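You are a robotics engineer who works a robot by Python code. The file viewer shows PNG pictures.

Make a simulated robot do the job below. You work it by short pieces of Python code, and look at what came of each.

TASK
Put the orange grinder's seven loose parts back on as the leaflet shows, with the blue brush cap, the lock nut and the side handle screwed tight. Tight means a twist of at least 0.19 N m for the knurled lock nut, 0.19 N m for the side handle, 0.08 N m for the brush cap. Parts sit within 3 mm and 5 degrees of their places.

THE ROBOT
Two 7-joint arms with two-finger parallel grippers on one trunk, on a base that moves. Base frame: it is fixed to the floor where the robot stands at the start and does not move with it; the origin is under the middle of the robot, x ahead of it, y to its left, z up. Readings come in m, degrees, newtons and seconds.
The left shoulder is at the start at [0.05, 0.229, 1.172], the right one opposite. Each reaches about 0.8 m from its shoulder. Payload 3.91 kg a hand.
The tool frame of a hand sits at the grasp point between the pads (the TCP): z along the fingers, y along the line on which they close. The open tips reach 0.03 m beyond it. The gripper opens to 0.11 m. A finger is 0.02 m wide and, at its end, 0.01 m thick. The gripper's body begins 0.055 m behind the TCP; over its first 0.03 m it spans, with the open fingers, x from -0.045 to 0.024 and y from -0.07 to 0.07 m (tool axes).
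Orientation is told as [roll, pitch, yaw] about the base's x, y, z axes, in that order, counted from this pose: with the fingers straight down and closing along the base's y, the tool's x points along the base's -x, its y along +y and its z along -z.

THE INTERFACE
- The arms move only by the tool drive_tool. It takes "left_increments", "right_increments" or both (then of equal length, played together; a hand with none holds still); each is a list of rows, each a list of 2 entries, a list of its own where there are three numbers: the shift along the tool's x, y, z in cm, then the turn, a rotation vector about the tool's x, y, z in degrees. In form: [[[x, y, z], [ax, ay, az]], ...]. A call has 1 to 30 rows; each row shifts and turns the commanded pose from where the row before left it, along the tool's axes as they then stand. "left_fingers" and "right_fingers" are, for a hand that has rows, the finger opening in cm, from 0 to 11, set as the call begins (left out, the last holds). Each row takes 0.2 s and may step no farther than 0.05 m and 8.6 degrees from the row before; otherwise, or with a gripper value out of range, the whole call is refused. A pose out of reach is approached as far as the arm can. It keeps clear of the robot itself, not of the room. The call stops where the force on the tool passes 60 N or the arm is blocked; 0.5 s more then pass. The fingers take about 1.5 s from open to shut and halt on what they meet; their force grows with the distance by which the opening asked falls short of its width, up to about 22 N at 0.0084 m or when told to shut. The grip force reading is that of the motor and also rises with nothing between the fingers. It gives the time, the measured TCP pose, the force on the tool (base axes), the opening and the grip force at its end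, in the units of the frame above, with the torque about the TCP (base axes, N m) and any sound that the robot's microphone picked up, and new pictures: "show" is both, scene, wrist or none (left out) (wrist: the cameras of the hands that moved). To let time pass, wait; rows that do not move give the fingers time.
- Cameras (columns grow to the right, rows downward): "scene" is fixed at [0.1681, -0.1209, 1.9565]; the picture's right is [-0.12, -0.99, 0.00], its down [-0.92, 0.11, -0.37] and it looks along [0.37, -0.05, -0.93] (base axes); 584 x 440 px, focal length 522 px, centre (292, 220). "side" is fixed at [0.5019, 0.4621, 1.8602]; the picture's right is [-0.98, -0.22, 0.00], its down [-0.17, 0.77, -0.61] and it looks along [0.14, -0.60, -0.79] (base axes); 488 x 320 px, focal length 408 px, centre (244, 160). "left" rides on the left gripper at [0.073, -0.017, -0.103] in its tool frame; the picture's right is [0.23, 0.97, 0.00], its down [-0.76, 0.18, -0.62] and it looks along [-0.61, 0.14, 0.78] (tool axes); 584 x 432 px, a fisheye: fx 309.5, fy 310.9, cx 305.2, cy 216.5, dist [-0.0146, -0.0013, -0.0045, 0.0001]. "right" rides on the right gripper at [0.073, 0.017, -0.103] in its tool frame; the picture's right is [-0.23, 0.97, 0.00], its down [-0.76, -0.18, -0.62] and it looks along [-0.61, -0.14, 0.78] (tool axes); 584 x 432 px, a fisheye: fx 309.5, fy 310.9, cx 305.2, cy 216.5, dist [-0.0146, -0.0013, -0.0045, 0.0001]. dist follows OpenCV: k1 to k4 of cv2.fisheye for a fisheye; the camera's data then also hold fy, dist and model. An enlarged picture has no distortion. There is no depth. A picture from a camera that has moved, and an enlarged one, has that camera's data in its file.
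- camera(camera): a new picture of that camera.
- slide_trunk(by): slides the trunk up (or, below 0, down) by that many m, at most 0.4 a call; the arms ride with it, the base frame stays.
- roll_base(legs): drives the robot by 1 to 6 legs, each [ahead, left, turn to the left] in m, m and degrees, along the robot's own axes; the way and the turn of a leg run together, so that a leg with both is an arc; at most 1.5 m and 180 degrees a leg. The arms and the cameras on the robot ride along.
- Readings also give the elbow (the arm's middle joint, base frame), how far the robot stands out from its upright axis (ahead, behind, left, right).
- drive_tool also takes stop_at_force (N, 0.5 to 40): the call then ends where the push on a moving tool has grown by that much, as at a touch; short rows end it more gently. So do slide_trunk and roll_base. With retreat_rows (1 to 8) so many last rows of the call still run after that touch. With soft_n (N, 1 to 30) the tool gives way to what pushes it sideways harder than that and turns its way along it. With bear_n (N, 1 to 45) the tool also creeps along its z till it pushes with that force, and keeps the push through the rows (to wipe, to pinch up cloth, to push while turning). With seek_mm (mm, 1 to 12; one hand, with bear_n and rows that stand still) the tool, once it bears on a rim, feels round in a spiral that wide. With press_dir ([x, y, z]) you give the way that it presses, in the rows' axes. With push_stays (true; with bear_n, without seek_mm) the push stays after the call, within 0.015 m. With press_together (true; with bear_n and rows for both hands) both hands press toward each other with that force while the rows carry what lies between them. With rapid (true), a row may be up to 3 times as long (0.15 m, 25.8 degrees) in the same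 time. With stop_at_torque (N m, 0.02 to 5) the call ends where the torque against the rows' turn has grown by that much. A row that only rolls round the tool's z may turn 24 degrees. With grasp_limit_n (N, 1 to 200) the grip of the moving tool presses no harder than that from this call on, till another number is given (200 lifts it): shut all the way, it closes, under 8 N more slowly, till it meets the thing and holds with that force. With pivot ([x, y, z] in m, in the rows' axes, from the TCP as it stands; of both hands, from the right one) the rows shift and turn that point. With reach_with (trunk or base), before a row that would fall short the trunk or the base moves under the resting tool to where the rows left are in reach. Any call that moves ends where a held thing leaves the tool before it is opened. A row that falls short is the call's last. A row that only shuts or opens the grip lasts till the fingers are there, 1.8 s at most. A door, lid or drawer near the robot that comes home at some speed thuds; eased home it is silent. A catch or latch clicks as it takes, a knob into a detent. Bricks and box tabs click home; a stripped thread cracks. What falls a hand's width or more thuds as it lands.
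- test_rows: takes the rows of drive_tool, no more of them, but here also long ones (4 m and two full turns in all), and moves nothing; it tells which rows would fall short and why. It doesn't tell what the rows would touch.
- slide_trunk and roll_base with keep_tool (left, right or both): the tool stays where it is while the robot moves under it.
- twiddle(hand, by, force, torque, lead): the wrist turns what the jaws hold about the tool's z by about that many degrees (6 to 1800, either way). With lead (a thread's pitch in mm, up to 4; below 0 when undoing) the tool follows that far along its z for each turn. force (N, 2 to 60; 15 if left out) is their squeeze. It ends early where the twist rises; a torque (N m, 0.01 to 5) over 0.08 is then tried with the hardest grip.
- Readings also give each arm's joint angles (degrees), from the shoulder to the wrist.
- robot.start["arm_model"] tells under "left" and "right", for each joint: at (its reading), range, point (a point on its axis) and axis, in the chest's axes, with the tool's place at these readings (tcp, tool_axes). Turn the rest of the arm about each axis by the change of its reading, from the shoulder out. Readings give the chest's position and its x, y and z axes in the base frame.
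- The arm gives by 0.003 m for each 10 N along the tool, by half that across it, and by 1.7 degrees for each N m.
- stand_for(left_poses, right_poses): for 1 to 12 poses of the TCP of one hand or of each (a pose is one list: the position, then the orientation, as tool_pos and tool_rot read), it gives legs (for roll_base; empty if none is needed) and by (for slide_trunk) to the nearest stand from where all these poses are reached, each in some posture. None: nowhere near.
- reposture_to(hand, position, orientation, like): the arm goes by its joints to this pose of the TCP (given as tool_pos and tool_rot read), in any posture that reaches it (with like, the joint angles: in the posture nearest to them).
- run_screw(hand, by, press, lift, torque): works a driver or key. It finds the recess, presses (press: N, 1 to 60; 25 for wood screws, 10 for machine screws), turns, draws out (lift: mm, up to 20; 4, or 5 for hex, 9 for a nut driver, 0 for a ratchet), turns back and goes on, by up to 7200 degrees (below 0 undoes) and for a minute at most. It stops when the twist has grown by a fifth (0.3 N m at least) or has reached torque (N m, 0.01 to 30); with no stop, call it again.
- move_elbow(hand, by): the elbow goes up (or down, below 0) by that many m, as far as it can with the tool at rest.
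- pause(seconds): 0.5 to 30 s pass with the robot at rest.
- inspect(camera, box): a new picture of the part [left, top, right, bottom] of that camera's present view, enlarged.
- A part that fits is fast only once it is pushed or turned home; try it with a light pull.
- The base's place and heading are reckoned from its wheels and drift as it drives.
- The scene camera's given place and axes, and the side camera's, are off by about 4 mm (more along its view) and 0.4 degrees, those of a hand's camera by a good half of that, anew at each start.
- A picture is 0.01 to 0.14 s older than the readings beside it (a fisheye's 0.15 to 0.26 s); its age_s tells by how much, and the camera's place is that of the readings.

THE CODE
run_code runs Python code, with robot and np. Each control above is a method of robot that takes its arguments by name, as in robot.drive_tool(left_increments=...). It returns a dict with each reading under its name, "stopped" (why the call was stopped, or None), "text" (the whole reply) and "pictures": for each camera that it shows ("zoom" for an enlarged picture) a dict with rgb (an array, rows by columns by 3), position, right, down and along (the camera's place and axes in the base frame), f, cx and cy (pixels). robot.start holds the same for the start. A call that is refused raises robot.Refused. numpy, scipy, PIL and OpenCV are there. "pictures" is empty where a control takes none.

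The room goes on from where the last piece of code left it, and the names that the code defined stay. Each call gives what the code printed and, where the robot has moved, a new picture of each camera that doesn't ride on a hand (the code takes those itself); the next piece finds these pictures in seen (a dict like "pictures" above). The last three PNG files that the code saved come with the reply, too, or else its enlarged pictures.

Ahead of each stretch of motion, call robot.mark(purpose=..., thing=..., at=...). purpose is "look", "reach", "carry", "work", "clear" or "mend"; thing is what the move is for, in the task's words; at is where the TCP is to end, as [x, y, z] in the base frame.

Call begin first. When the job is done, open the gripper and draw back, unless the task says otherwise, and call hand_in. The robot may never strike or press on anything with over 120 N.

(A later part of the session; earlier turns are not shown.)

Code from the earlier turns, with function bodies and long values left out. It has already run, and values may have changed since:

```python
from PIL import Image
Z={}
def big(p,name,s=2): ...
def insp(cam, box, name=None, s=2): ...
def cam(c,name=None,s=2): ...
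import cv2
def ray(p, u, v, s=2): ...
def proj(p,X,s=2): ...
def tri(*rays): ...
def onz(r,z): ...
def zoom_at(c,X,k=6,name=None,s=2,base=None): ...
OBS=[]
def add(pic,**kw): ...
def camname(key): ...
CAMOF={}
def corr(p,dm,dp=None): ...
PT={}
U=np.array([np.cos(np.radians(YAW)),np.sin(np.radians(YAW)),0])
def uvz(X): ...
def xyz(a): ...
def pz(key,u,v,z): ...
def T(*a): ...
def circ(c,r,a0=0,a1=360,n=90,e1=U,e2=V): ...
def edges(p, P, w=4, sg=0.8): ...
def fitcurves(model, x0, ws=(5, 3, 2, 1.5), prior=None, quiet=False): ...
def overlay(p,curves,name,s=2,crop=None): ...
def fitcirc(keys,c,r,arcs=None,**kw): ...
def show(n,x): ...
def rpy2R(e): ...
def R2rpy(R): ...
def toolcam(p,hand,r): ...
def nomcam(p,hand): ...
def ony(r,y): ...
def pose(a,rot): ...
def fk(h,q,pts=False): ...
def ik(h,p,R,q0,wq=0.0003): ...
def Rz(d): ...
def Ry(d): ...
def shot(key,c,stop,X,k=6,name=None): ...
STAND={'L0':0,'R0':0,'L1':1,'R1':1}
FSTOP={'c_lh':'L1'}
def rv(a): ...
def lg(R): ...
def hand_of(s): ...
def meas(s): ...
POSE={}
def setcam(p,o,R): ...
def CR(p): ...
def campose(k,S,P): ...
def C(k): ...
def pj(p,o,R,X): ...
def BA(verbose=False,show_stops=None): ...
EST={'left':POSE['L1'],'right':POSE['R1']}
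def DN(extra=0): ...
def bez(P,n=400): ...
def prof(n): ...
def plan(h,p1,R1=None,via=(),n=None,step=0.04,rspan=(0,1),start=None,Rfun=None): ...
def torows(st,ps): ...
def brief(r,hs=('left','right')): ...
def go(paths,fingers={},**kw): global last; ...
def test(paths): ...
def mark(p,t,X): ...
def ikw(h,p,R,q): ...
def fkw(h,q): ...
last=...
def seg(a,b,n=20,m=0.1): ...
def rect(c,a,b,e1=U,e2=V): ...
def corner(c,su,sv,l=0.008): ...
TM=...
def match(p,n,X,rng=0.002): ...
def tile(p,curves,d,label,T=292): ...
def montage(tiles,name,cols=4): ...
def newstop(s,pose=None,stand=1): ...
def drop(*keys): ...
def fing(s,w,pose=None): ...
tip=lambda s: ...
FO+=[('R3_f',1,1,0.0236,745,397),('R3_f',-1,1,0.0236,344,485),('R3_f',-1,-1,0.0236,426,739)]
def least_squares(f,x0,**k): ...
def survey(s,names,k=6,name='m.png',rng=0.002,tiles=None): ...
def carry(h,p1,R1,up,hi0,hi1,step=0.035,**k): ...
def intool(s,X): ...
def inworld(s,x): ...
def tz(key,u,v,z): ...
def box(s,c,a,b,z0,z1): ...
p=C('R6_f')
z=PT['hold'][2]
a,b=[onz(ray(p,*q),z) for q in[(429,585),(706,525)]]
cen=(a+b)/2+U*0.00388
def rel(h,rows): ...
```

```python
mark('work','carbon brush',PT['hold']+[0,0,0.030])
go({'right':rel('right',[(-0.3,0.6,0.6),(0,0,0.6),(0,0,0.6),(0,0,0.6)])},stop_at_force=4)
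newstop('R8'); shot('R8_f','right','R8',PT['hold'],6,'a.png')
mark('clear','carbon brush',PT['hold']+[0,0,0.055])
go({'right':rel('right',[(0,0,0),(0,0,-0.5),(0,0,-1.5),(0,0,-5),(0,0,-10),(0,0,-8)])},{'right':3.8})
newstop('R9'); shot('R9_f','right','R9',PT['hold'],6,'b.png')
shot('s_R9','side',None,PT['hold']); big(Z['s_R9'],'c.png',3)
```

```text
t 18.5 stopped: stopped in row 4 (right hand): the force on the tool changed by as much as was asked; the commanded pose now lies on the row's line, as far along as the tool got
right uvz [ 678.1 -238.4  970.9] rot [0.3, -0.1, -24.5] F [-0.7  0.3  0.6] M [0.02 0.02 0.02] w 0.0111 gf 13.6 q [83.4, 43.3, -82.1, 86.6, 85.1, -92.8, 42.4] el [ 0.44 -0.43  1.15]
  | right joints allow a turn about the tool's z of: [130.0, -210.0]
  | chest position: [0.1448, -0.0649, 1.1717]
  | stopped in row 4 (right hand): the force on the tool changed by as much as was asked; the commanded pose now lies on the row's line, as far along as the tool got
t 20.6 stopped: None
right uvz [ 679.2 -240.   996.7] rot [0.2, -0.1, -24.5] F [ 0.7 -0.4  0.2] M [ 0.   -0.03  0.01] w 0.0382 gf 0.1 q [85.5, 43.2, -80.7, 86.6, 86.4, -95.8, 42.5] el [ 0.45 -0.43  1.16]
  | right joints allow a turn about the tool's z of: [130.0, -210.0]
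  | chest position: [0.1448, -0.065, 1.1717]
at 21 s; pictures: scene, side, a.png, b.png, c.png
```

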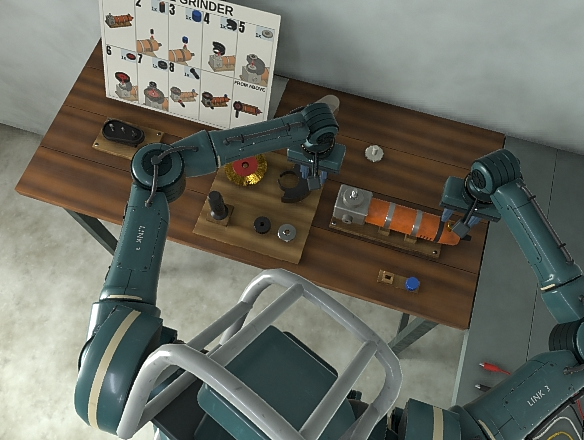

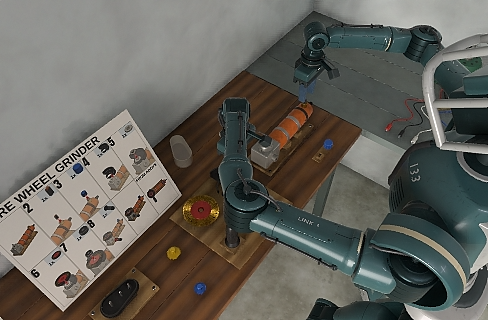

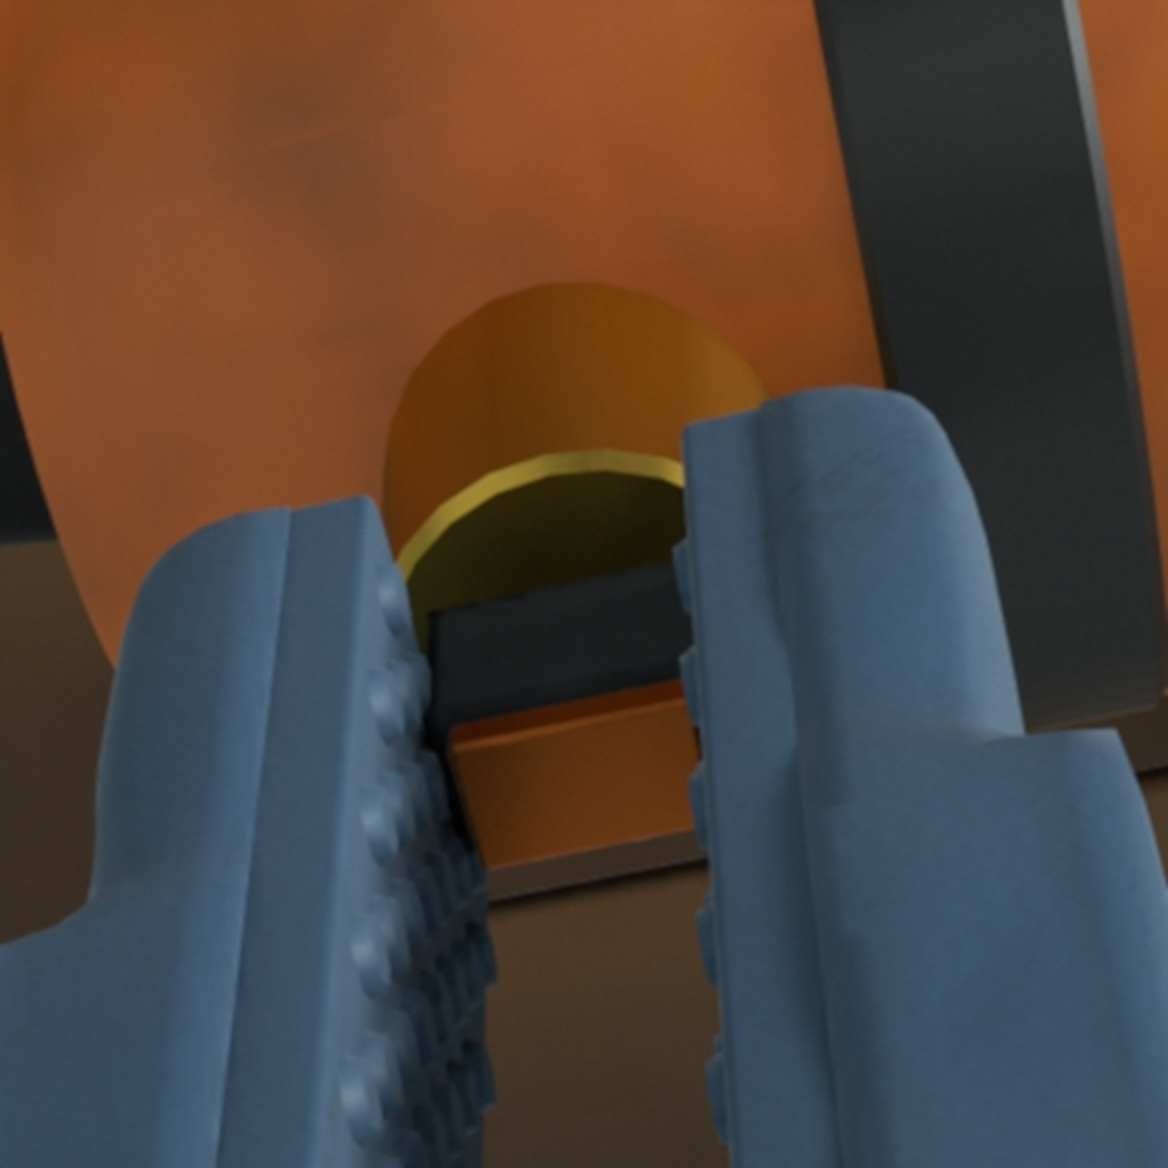

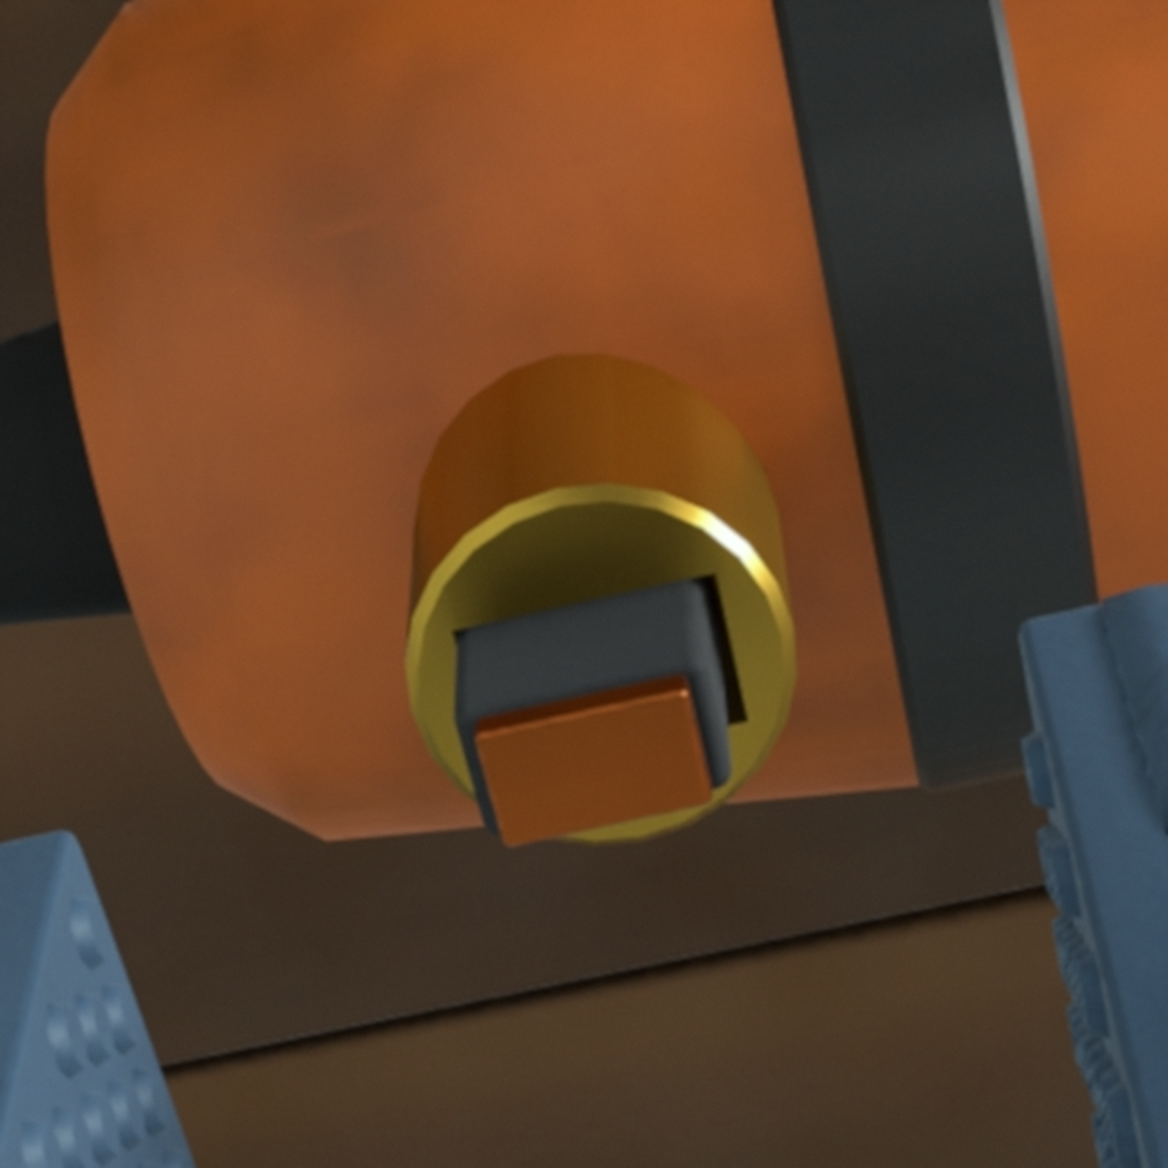

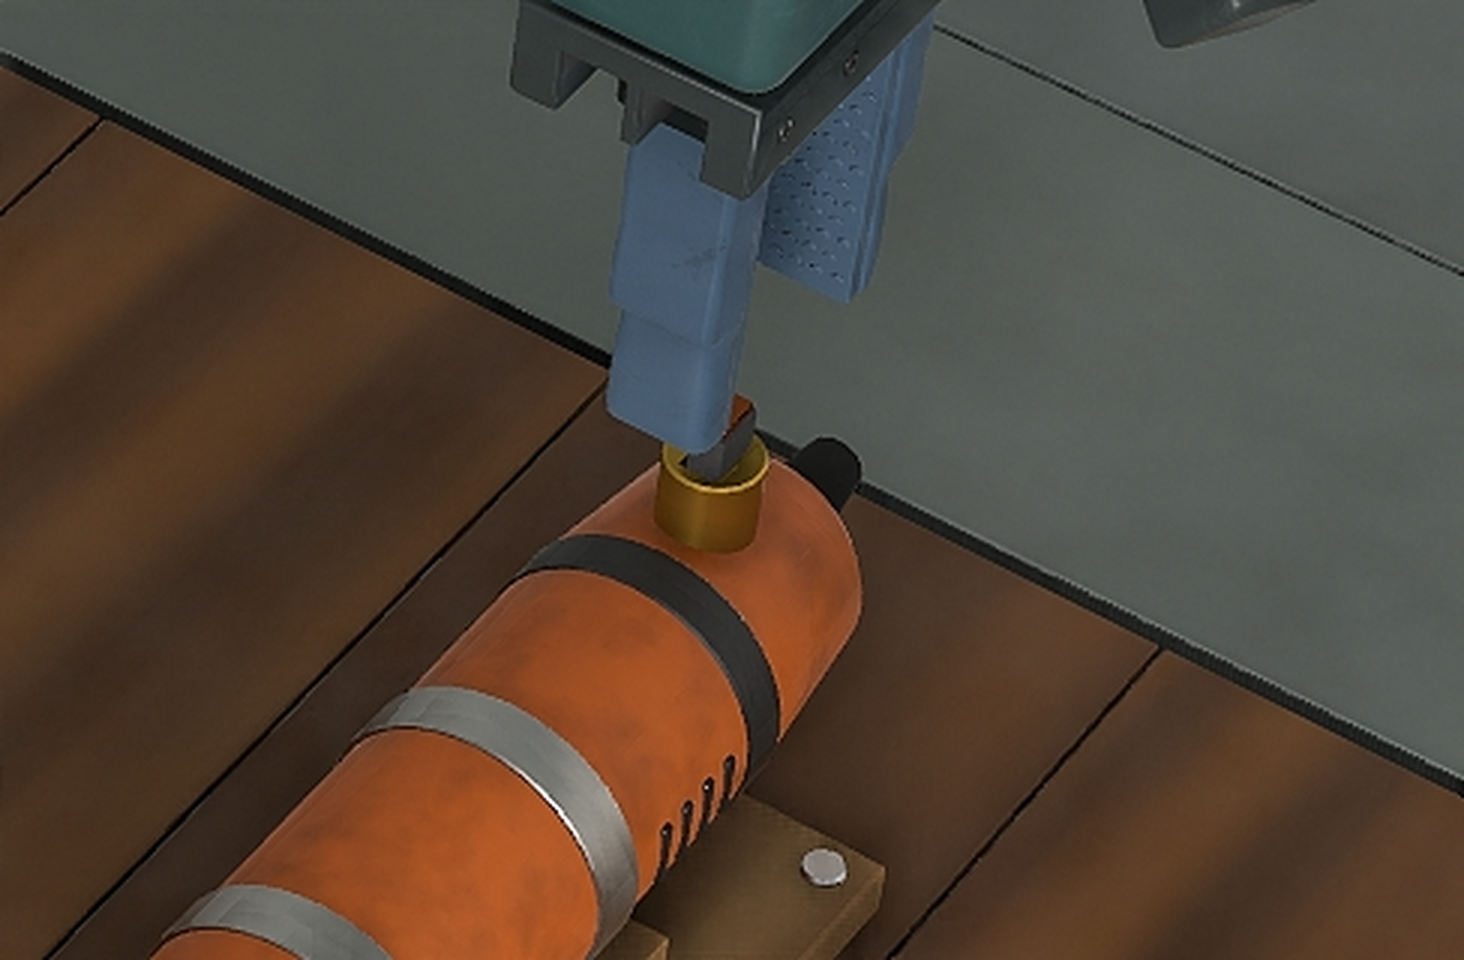

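```python
for s in('R7','R8'): STAND.pop(s)
p=C('R9_f'); z=PT['hold'][2]
a,b,c_=[onz(ray(p,*q),z) for q in[(453,632),(715,574),(747,720)]]
OBS.append(('hold','R9_f',*proj(p,(a+c_)/2)[0])); survey('R9',['screw2','screw1'],name='b.png'); BA()
print('brush top',[uvz(onz(ray(C('R9_f'),594,767),z+dz))*1000 for dz in(0.009,0.010,0.011)],uvz(PT['hold'])*1000)
EST['right']=POSE['R9']
p=PT['cap']+[0,0,0.030+0.006]
mark('reach','blue brush cap',PT['cap']+[0,0,0.016])
s=EST['right'][0]
ps=plan('right',p,DN(90),via=[s+[0,0,0.02],p+[0,0,0.12],p+[0,0,0.06]],rspan=(0,0.92))
go({'right':ps},{'right':4.0})
newstop('R10'); big(Z['R10'],'a.png')
survey('R10',['cap','sb3','sb4','screw2','screw1','boss'],name='b.png'); BA()
print('cap in tool',intool('R10',PT['cap'])*1000)
```

```text
nfev 11 4
scene [-0.81  4.1  -1.68] [-0.05 -0.1   0.06] sd [1.39 1.45 1.07]
side [1.48 2.01 1.18] [-0.08  0.03  0.12] sd [1.68 1.64 1.54]
left [-0.39  0.09 -0.02] [ 0.28 -0.09  0.09] sd [0.22 0.24 0.32]
right [-1.83 -0.8   0.4 ] [0.31 0.25 0.29] sd [0.2  0.24 0.32]
fing [-0.2212  0.1414] drift [array([ 0.042 , -1.2179,  1.6104])]
R4 [ 554.39 -143.46  897.42] [ -0.24   0.05 -24.51] vs reading [-0.1  0.3 -0.6]
R5 [ 680.49 -236.57  987.82] [  0.04  -0.19 -24.62] vs reading [ 0.2  0.2 -0.8]
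R6 [ 679.56 -237.53  986.4 ] [  0.11  -0.13 -24.63] vs reading [-0.4  0.5  1.1]
R9 [ 678.78 -238.89  995.61] [  0.22  -0.1  -24.63] vs reading [-0.4  1.2 -1.1]
cost 99.3 yaw -24.661959116503596 t 3.5
brush top [array([ 679.6528, -238.6131,  949.1034]), array([ 679.1493, -238.515 ,  950.1034]), array([ 678.6458, -238.4169,  951.1034])] [ 679.4727 -238.061   940.2202]
t 23.9 stopped: None
right uvz [ 554.6 -196.3  907.7] rot [0.3, 0.2, 65.1] F [ 0.2  0.2 -0.5] M [ 0.03  0.   -0.01] w 0.0411 gf 0.3 q [75.8, 51.2, -87.4, 116.2, 78.5, -86.7, -24.9] el [ 0.41 -0.46  1.12]
  | right joints allow a turn about the tool's z of: [200.0, -140.0]
  | chest position: [0.1448, -0.0651, 1.1721]
nfev 15 2
scene [-0.67  2.98 -1.83] [-0.14 -0.11  0.08] sd [1.4  1.43 1.07]
side [0.67 1.85 1.6 ] [-0.12  0.1   0.09] sd [1.65 1.65 1.54]
left [-0.47  0.28  0.15] [ 0.37 -0.06  0.1 ] sd [0.22 0.24 0.31]
right [-1.6   0.07  0.64] [0.64 0.16 0.28] sd [0.2  0.24 0.32]
fing [-0.2453  0.1133] drift [array([ 0.3397, -1.6354,  2.1494])]
R5 [ 679.84 -236.82  987.51] [  0.03  -0.19 -24.63] vs reading [-0.5 -0.1 -1.1]
R6 [ 678.9  -237.79  986.08] [  0.1   -0.14 -24.64] vs reading [-1.1  0.2  0.8]
R9 [ 678.18 -239.15  995.31] [  0.2   -0.1  -24.64] vs reading [-1.   0.9 -1.4]
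R10 [ 553.36 -194.41  908.7 ] [ 0.12  0.77 64.79] vs reading [-1.2  1.8  1. ]
res R10_screw2 screw2 [-2.9  1.8]
res r1_brush cap [3.  1.3]
res s_p b1 [ 0.5 -2.5]
cost 158.3 yaw -24.669237544484076 t 5.3
cap in tool [ 1.1614 -0.5937 36.7865]
at 24 s; pictures: scene, side, a.png, b.png
```

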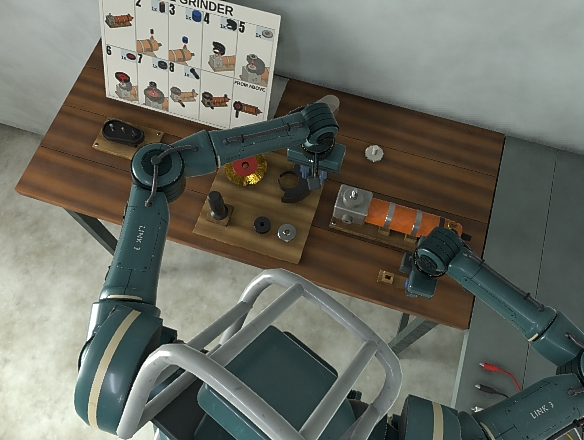

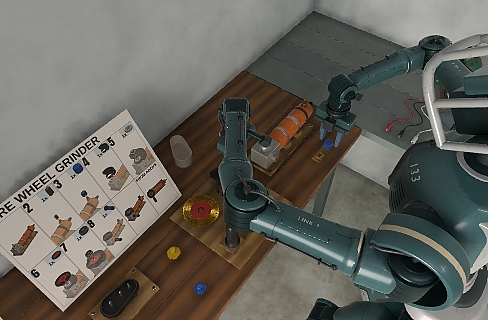

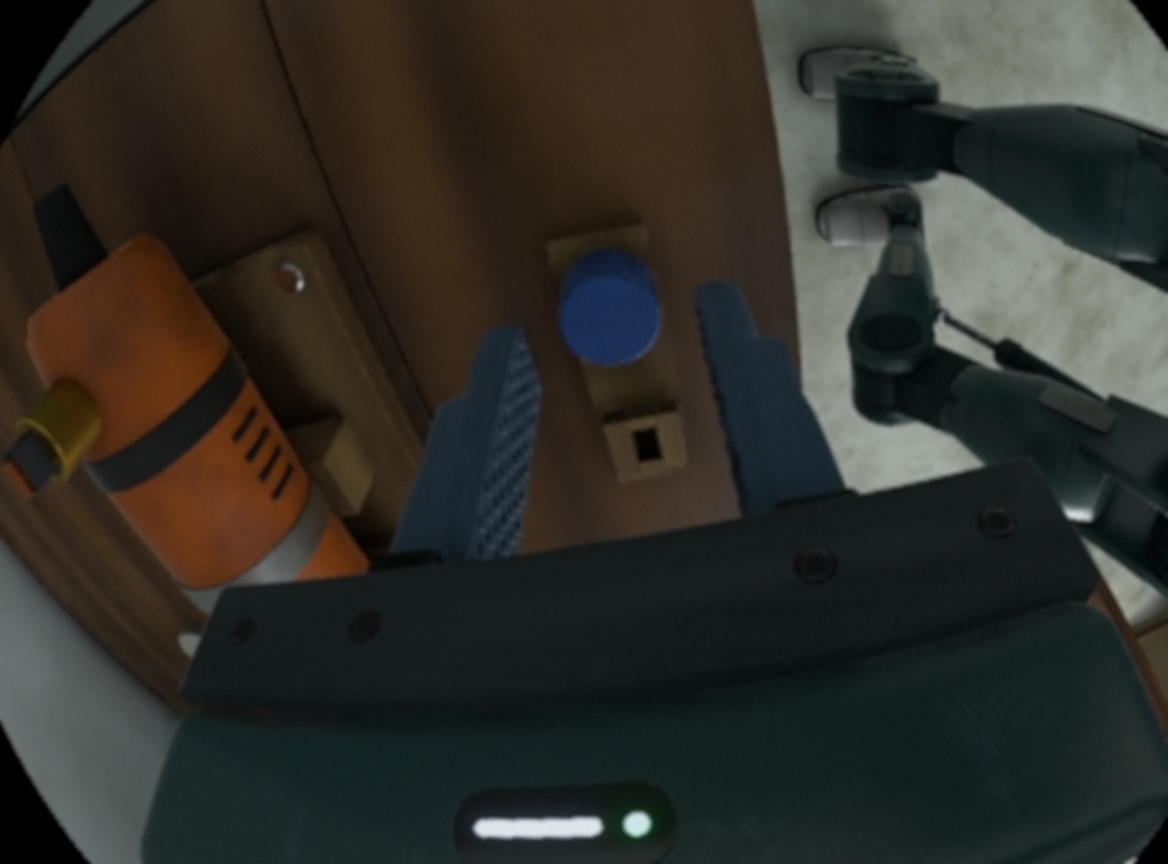

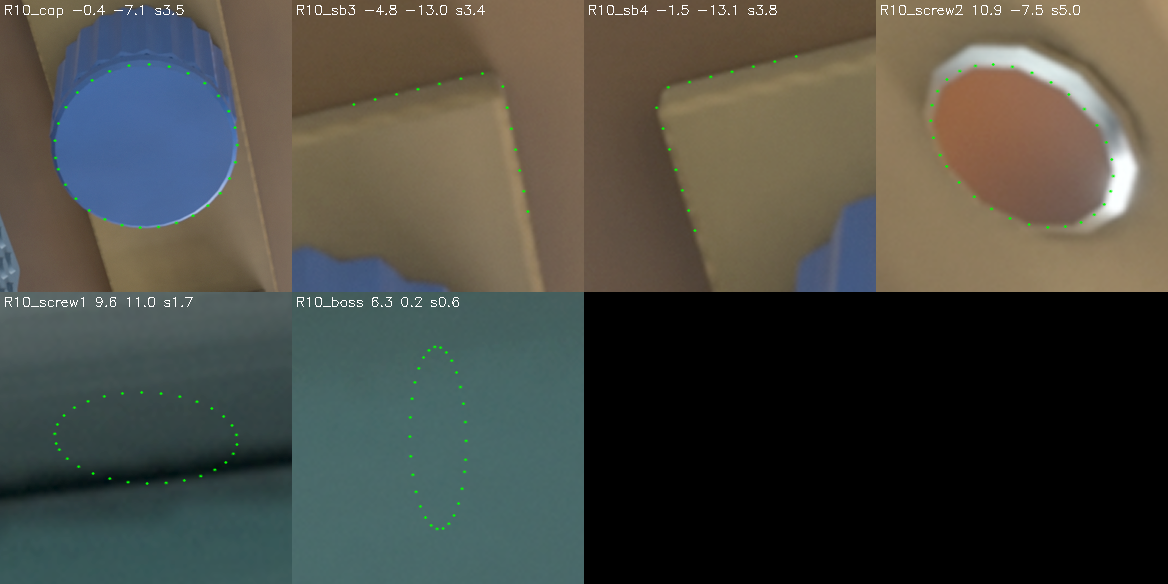

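```python
drop('R10_sb3','R10_sb4','R10_screw1')
def survey(s,names,k=6,name='m.png',rng=0.002,tiles=None):
    h=hand_of(s); tiles=[] if tiles is None else tiles
    for n in names:
        key=s+'_'+n
        if key not in Z: Z[key]=zoom_at(h,PT[n],3 if n in('neck','collar') else k,base=C(s)); CAMOF[key]=(h,s)
        p=C(key); d,sc=match(p,n,PT[n],rng); uv=(proj(p,PT[n],1)[0]+d)*2
        drop(key)
        if sc>2.2: OBS.append((n,key,*uv))
        tiles.append(tile(p,TM[n](PT[n]),d,'%s %.1f %.1f s%.1f'%(key,d[0],d[1],sc)))
    montage(tiles,name); return tiles
def view(key,curves,X,half,name,T=900,gamma=0.8):
    p=C(key); c=proj(p,X,1)[0]; h=half*p['f']/((X-p['position'])@p['along']); s=T/(2*h)
    A=np.array([[s,0,(h-c[0]+.5)*s-.5],[0,s,(h-c[1]+.5)*s-.5]]); im=cv2.warpAffine(p['rgb'],A,(T,T),flags=cv2.INTER_CUBIC); im=(255*(im/255.)**gamma).astype(np.uint8)
    for P in curves:
        q=(proj(p,P,1)-c+h)*s-.5
        if len(q)>15:
            for a in q[::2]: cv2.circle(im,tuple(np.round(a*16).astype(int)),16,(0,255,0),-1,cv2.LINE_AA,4)
        else: cv2.polylines(im,[np.round(q*16).astype(np.int32)],False,(0,255,0),1,cv2.LINE_AA,4)
    if name: Image.fromarray(im).save(name)
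    VW[key]=(c,h,s); return im
VW={}
def vw(key,u,v): c,h,s=VW[key]; return tuple(2*((np.array([u,v])+.5)/s+c-h))
BA(); print('cap in tool',intool('R10',PT['cap'])*1000)
shot('s_R10','side',None,PT['cap']); view('s_R10',fing('R10',0.0411)+TM['cap'](PT['cap']),PT['cap'],0.035,'a.png');
```

```text
nfev 9 2
scene [-0.57  3.68 -2.06] [-0.08 -0.11  0.05] sd [1.39 1.43 1.06]
side [1.15 1.9  0.85] [-0.1   0.05  0.1 ] sd [1.66 1.64 1.53]
left [-0.4   0.15  0.04] [ 0.31 -0.08  0.1 ] sd [0.22 0.24 0.31]
right [-1.6  -0.64  0.43] [0.37 0.17 0.25] sd [0.19 0.23 0.31]
fing [-0.2256  0.1368] drift [array([ 0.1334, -0.9259,  1.3525])]
R5 [ 680.58 -236.85  987.61] [  0.04  -0.19 -24.61] vs reading [ 0.3 -0.1 -1. ]
R6 [ 679.65 -237.82  986.19] [  0.1   -0.14 -24.62] vs reading [-0.3  0.2  0.9]
R9 [ 678.88 -239.16  995.41] [  0.21  -0.1  -24.62] vs reading [-0.3  0.9 -1.3]
R10 [ 553.99 -195.8   910.03] [ 0.23  0.25 65.18] vs reading [-0.6  0.5  2.3]
res s_p b1 [ 0.5 -2.5]
cost 108.1 yaw -24.6542477521281 t 3.2
cap in tool [ 0.2987 -0.7886 38.1566]
at 24 s; pictures: a.png
```

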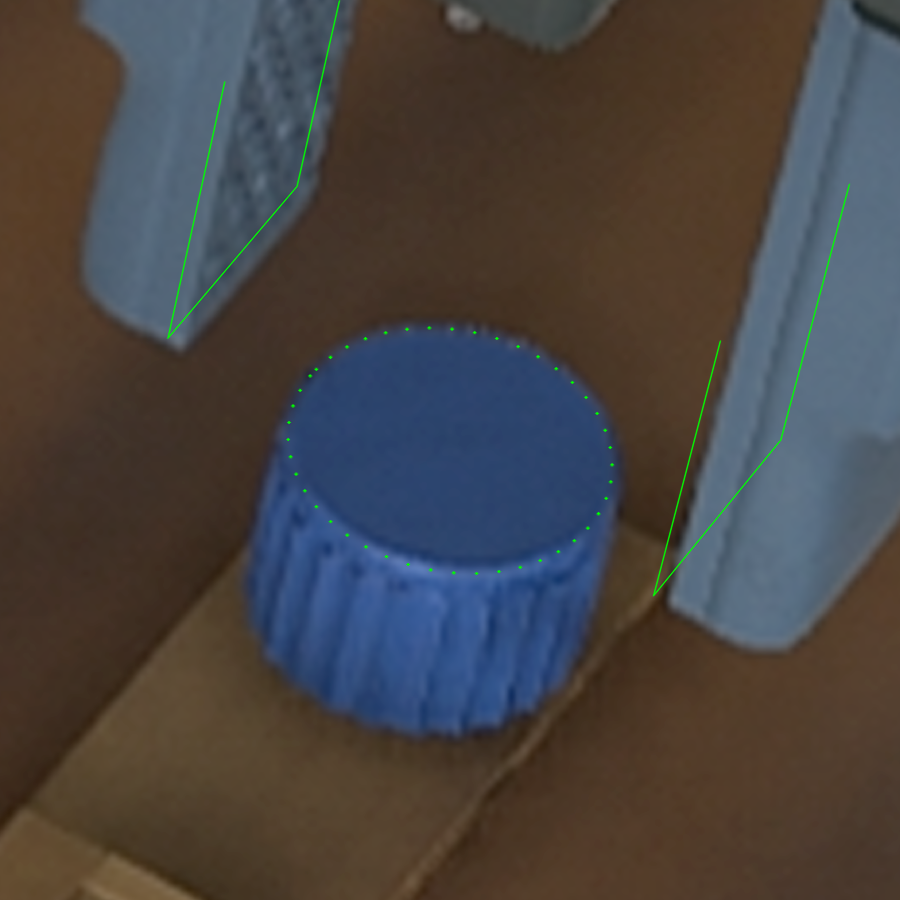

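```python
FSTOP['s_R10']='R10'
FO+=[('s_R10',-1,-1,0.0411,*vw('s_R10',181,353)),('s_R10',-1,1,0.0411,*vw('s_R10',314,200)),('s_R10',1,-1,0.0411,*vw('s_R10',668,607))]
p=C('s_R10'); d,sc=match(p,'cap',PT['cap'],0.001); OBS.append(('cap','s_R10',*((proj(p,PT['cap'],1)[0]+d)*2))); print(d)
OBS[:]=[o for o in OBS if o[:2]!=('cap','s_brush')]
BA(); print('cap in tool',intool('R10',PT['cap'])*1000, uvz(PT['cap']), uvz(EST['right'][0]))
```

```text
[ 0.65 -0.65]
nfev 4 2
scene [-0.69  3.41 -1.93] [-0.1  -0.1   0.05] sd [1.39 1.42 1.07]
side [1.79 2.24 2.02] [-0.08  0.03  0.07] sd [1.66 1.66 1.52]
left [-0.39  0.22 -0.05] [ 0.33 -0.09  0.1 ] sd [0.22 0.23 0.29]
right [-1.6 -0.5  0.2] [0.4  0.15 0.25] sd [0.19 0.23 0.28]
fing [-0.2216  0.17  ] drift [array([ 0.3263, -0.9743,  1.3492])]
R5 [ 680.43 -236.88  987.58] [  0.03  -0.19 -24.61] vs reading [ 0.1 -0.1 -1. ]
R6 [ 679.5  -237.84  986.16] [  0.1   -0.14 -24.62] vs reading [-0.5  0.2  0.9]
R9 [ 678.74 -239.19  995.38] [  0.21  -0.1  -24.62] vs reading [-0.4  0.9 -1.3]
R10 [ 553.5  -195.72  910.06] [ 0.21  0.26 65.17] vs reading [-1.1  0.5  2.4]
res l1_brush sb3 [-0.5 -2.7]
res s_p b1 [ 0.3 -2.6]
res s_R10 finger [-2.5 -1.9]
cost 118.9 yaw -24.652164485030667 t 1.9
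cap in tool [ 0.4497 -0.8774 37.7967] [ 0.5542 -0.1963  0.8723] [ 0.5546 -0.196   0.9082]
at 24 s; pictures: none, as the robot has not moved
```

```python
def settle(t=0.5):
    global last
    last=robot.pause(seconds=t)
settle(); brief(last,('right',))
newstop('R11',POSE['R10'])
survey('R11',['cap','screw2'],name='b.png')
shot('s_R11','side',None,PT['cap']); view('s_R11',fing('R11',0.0411)+TM['cap'](PT['cap']),PT['cap'],0.035,'a.png')
shot('R11_f','right','R11',PT['cap'],3); overlay(C('R11_f'),fing('R11',last['right_gripper_width'])+TM['cap'](PT['cap']),'c.png')
```

```text
t 24.4 stopped: None
right uvz [ 554.8 -196.2  907.8] rot [0.3, 0.2, 65.1] F [-0.  -0.4 -0.8] M [-0.   -0.01 -0.03] w 0.0411 gf 0.1 q [75.8, 51.1, -87.3, 116.2, 78.5, -86.7, -24.8] el [ 0.41 -0.46  1.12]
  | chest position: [0.1448, -0.065, 1.1721]
at 24 s; pictures: scene, side, b.png, a.png, c.png
```

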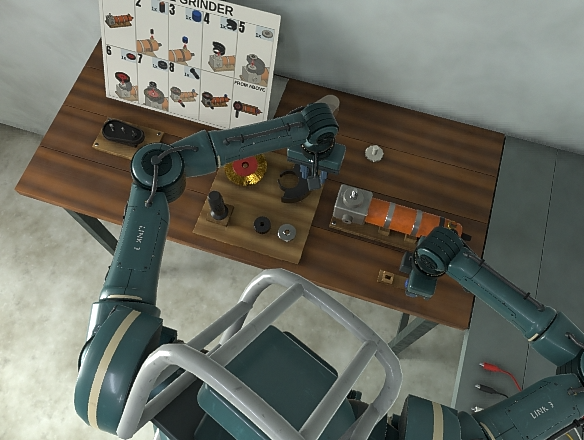

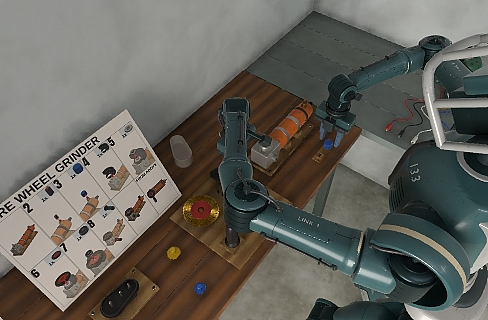

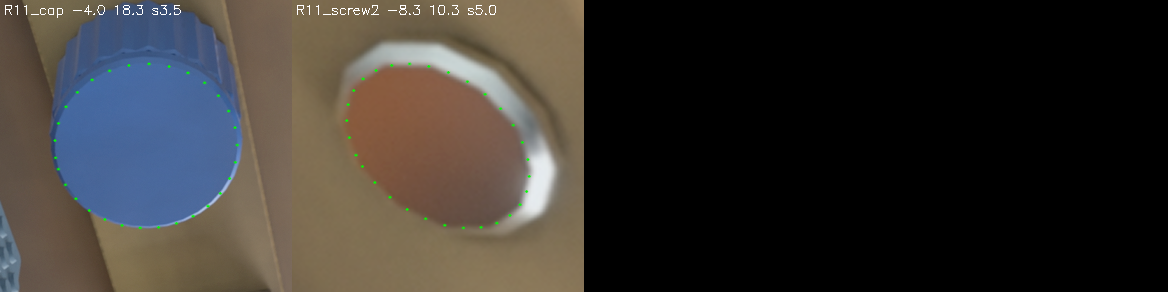

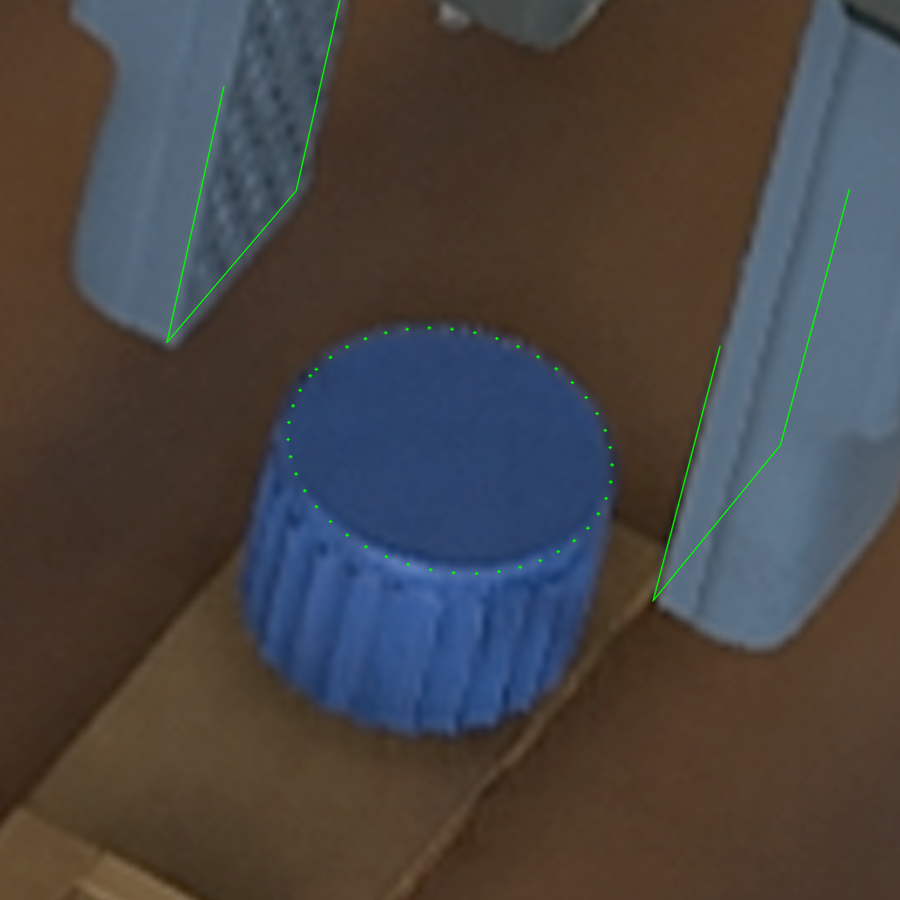

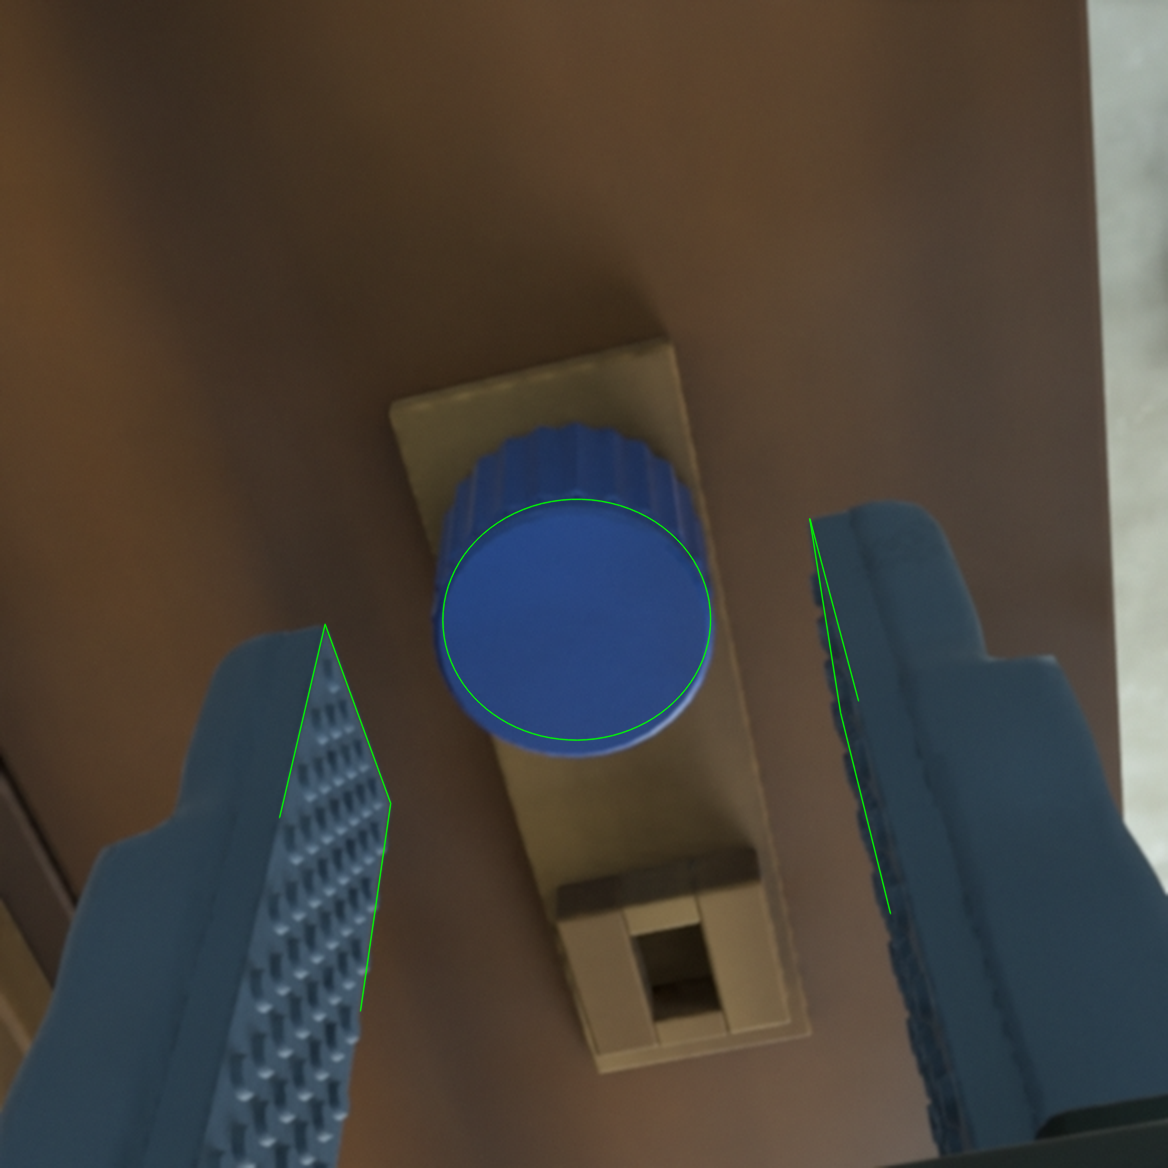

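```python
def dropstop(*ss):
    for s in ss:
        STAND.pop(s,None); OBS[:]=[o for o in OBS if CAMOF[o[1]][1]!=s]; FO[:]=[o for o in FO if FSTOP.get(o[0],CAMOF[o[0]][1])!=s]
dropstop('R10','R9','R6'); drop('s_R10')
FSTOP['s_R11']='R11'
FO+=[('s_R11',-1,-1,0.0411,*vw('s_R11',172,351)),('s_R11',1,-1,0.0411,*vw('s_R11',657,604))]
add('R11_f',sb1=(598,1074),sb2=(811,1034))
BA(); print('cap in tool',intool('R11',PT['cap'])*1000)
EST['right']=POSE['R11']
p=PT['cap']+[0,0,0.030-0.014]
go({'right':plan('right',p,DN(90),n=4)})
go({'right':rel('right',[(0,0,0)])},{'right':0},grasp_limit_n=200)
settle(); newstop('R12',EST['right'])
shot('R12_f','right','R12',PT['cap'],4); overlay(C('R12_f'),fing('R12',last['right_gripper_width'])+TM['cap'](PT['cap']),'a.png')
shot('s_R12','side',None,PT['cap']); view('s_R12',fing('R12',last['right_gripper_width'])+TM['cap'](PT['cap']),PT['cap'],0.035,'b.png');
```

```text
nfev 13 2
scene [-0.59  4.07 -1.9 ] [-0.05 -0.11  0.04] sd [1.39 1.43 1.08]
side [1.94 1.99 1.14] [-0.09  0.01  0.1 ] sd [1.69 1.64 1.53]
left [-0.39  0.09  0.13] [ 0.29 -0.09  0.1 ] sd [0.22 0.23 0.29]
right [-1.7  -0.71  0.59] [0.35 0.21 0.24] sd [0.19 0.22 0.26]
fing [-0.2377  0.1005] drift [array([ 0.4597, -0.8161,  1.0154])]
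R3 [ 554.64 -144.96  899.44] [  0.24   0.17 -24.44] vs reading [-0.5 -0.3 -0.2]
R4 [ 554.43 -143.66  897.31] [ -0.23   0.05 -24.51] vs reading [-0.   0.1 -0.7]
R5 [ 680.63 -236.69  987.68] [  0.04  -0.2  -24.62] vs reading [ 0.3  0.1 -0.9]
R11 [ 553.49 -196.24  908.48] [ 0.23  0.23 65.11] vs reading [-1.3 -0.1  0.7]
cost 94.1 yaw -24.654680999748194 t 3.9
cap in tool [-0.3068 -1.2875 36.2491]
t 25.6 stopped: None
right uvz [ 554.6 -196.6  889.6] rot [-0.2, 0.1, 65.8] F [ 1.  -0.1 -0.3] M [-0.01  0.02  0.  ] w 0.0411 gf 0.0 q [73.7, 50.8, -88.4, 115.2, 75.7, -84.4, -25.6] el [ 0.41 -0.46  1.12]
  | right joints allow a turn about the tool's z of: [200.0, -140.0]
  | chest position: [0.1448, -0.065, 1.1721]
t 26.4 stopped: None
right uvz [ 554.6 -196.7  889.5] rot [-0.2, 0.1, 65.8] F [0.6 0.3 0.6] M [ 0.02 -0.   -0.02] w 0.0252 gf 22.1 q [73.7, 50.8, -88.4, 115.2, 75.7, -84.4, -25.6] el [ 0.41 -0.46  1.12]
  | right joints allow a turn about the tool's z of: [200.0, -140.0]
  | chest position: [0.1448, -0.065, 1.1721]
at 27 s; pictures: scene, side, a.png, b.png
```

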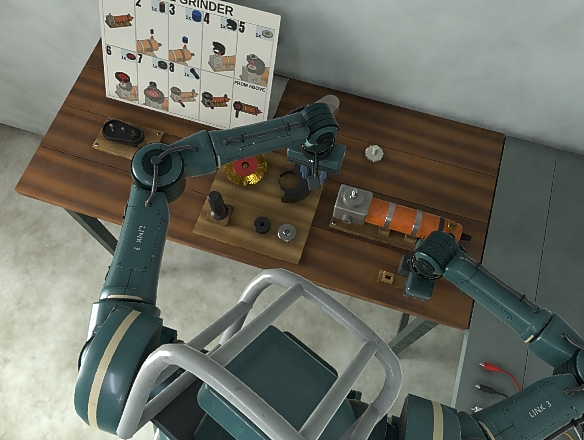

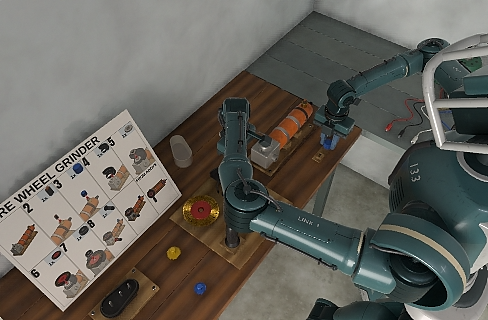

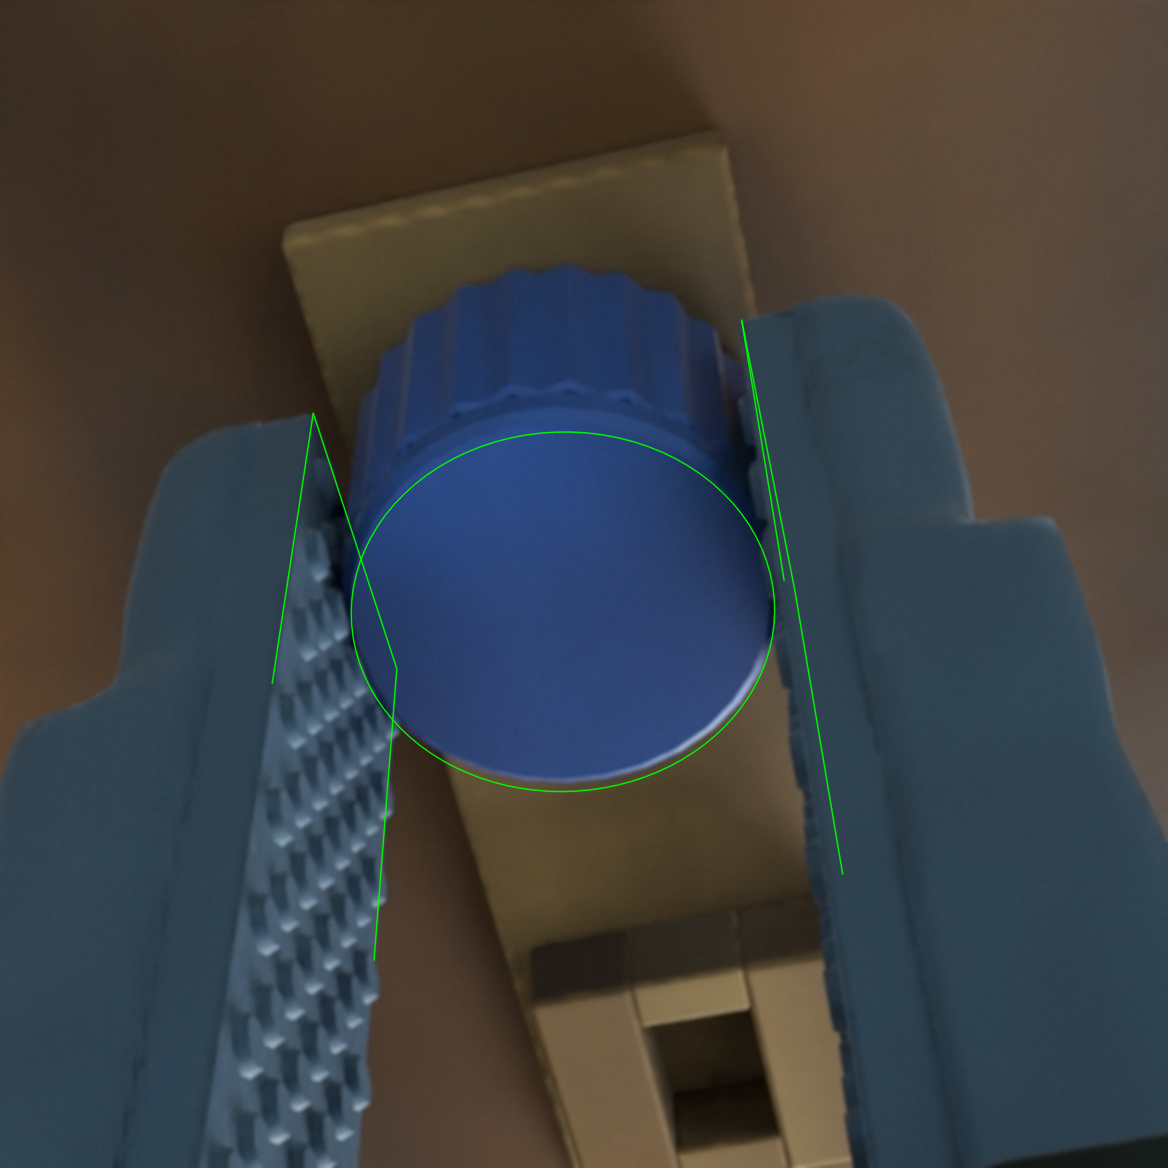

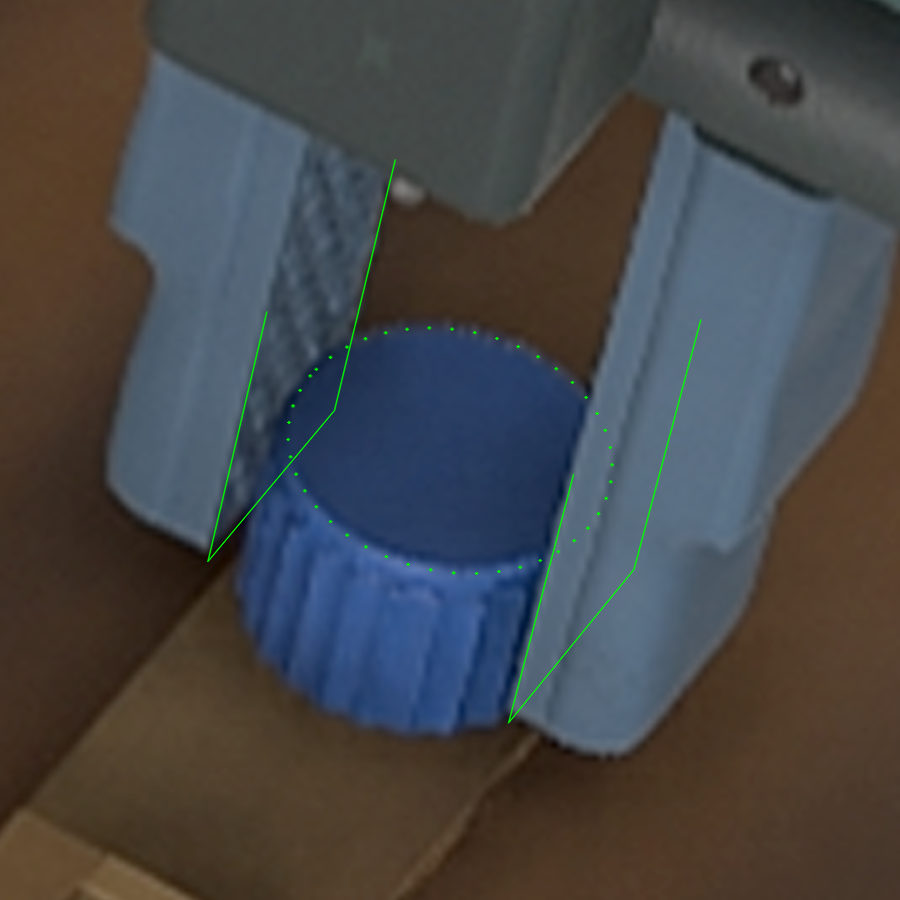

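```python
EST['right']=(EST['right'][0]+[0,0,0.0005],EST['right'][1])
p=PT['hold']+[0,0,0.0369+0.014]
mark('carry','blue brush cap',PT['hold']+[0,0,0.032])
ps=carry('right',p,DN(170),0.014,0.14,0.06,rspan=(0,0.95))
go({'right':ps}); settle()
newstop('R13'); big(Z['R13'],'c.png')
def capc(s,x=0,y=0,zt=0.0172): 
    t,R=POSE[s]; return [circ(inworld(s,[x,y,zt]),.0125,e1=R[:,0],e2=R[:,1]),circ(inworld(s,[x,y,zt+.0197]),.0132,e1=R[:,0],e2=R[:,1])]
holdc=lambda:[circ(PT['hold'],.0088),circ(PT['hold']-[0,0,.0006],.0094)]
shot('R13_f','right','R13',PT['hold']+[0,0,0.005],5); view('R13_f',capc('R13')+holdc(),PT['hold']+[0,0,0.012],0.024,'a.png')
shot('s_R13','side',None,PT['hold']); view('s_R13',capc('R13')+holdc(),PT['hold']+[0,0,0.012],0.035,'b.png')
print(uvz(POSE['R13'][0])*1000,uvz(p)*1000)
```

```text
t 30.8 stopped: None
right uvz [ 680.1 -238.   990.7] rot [-0.1, 0.0, 145.2] F [-0.5  0.1  0. ] M [0.02 0.01 0.02] w 0.0252 gf 22.3 q [86.7, 42.9, -83.5, 86.0, 87.3, -94.0, -127.2] el [ 0.45 -0.43  1.16]
  | right joints allow a turn about the tool's z of: [300.0, -40.0]
  | chest position: [0.1446, -0.065, 1.1718]
[ 680.9002 -237.4824  990.375 ] [ 679.6767 -238.1749  990.8341]
at 31 s; pictures: scene, side, c.png, a.png, b.png
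```

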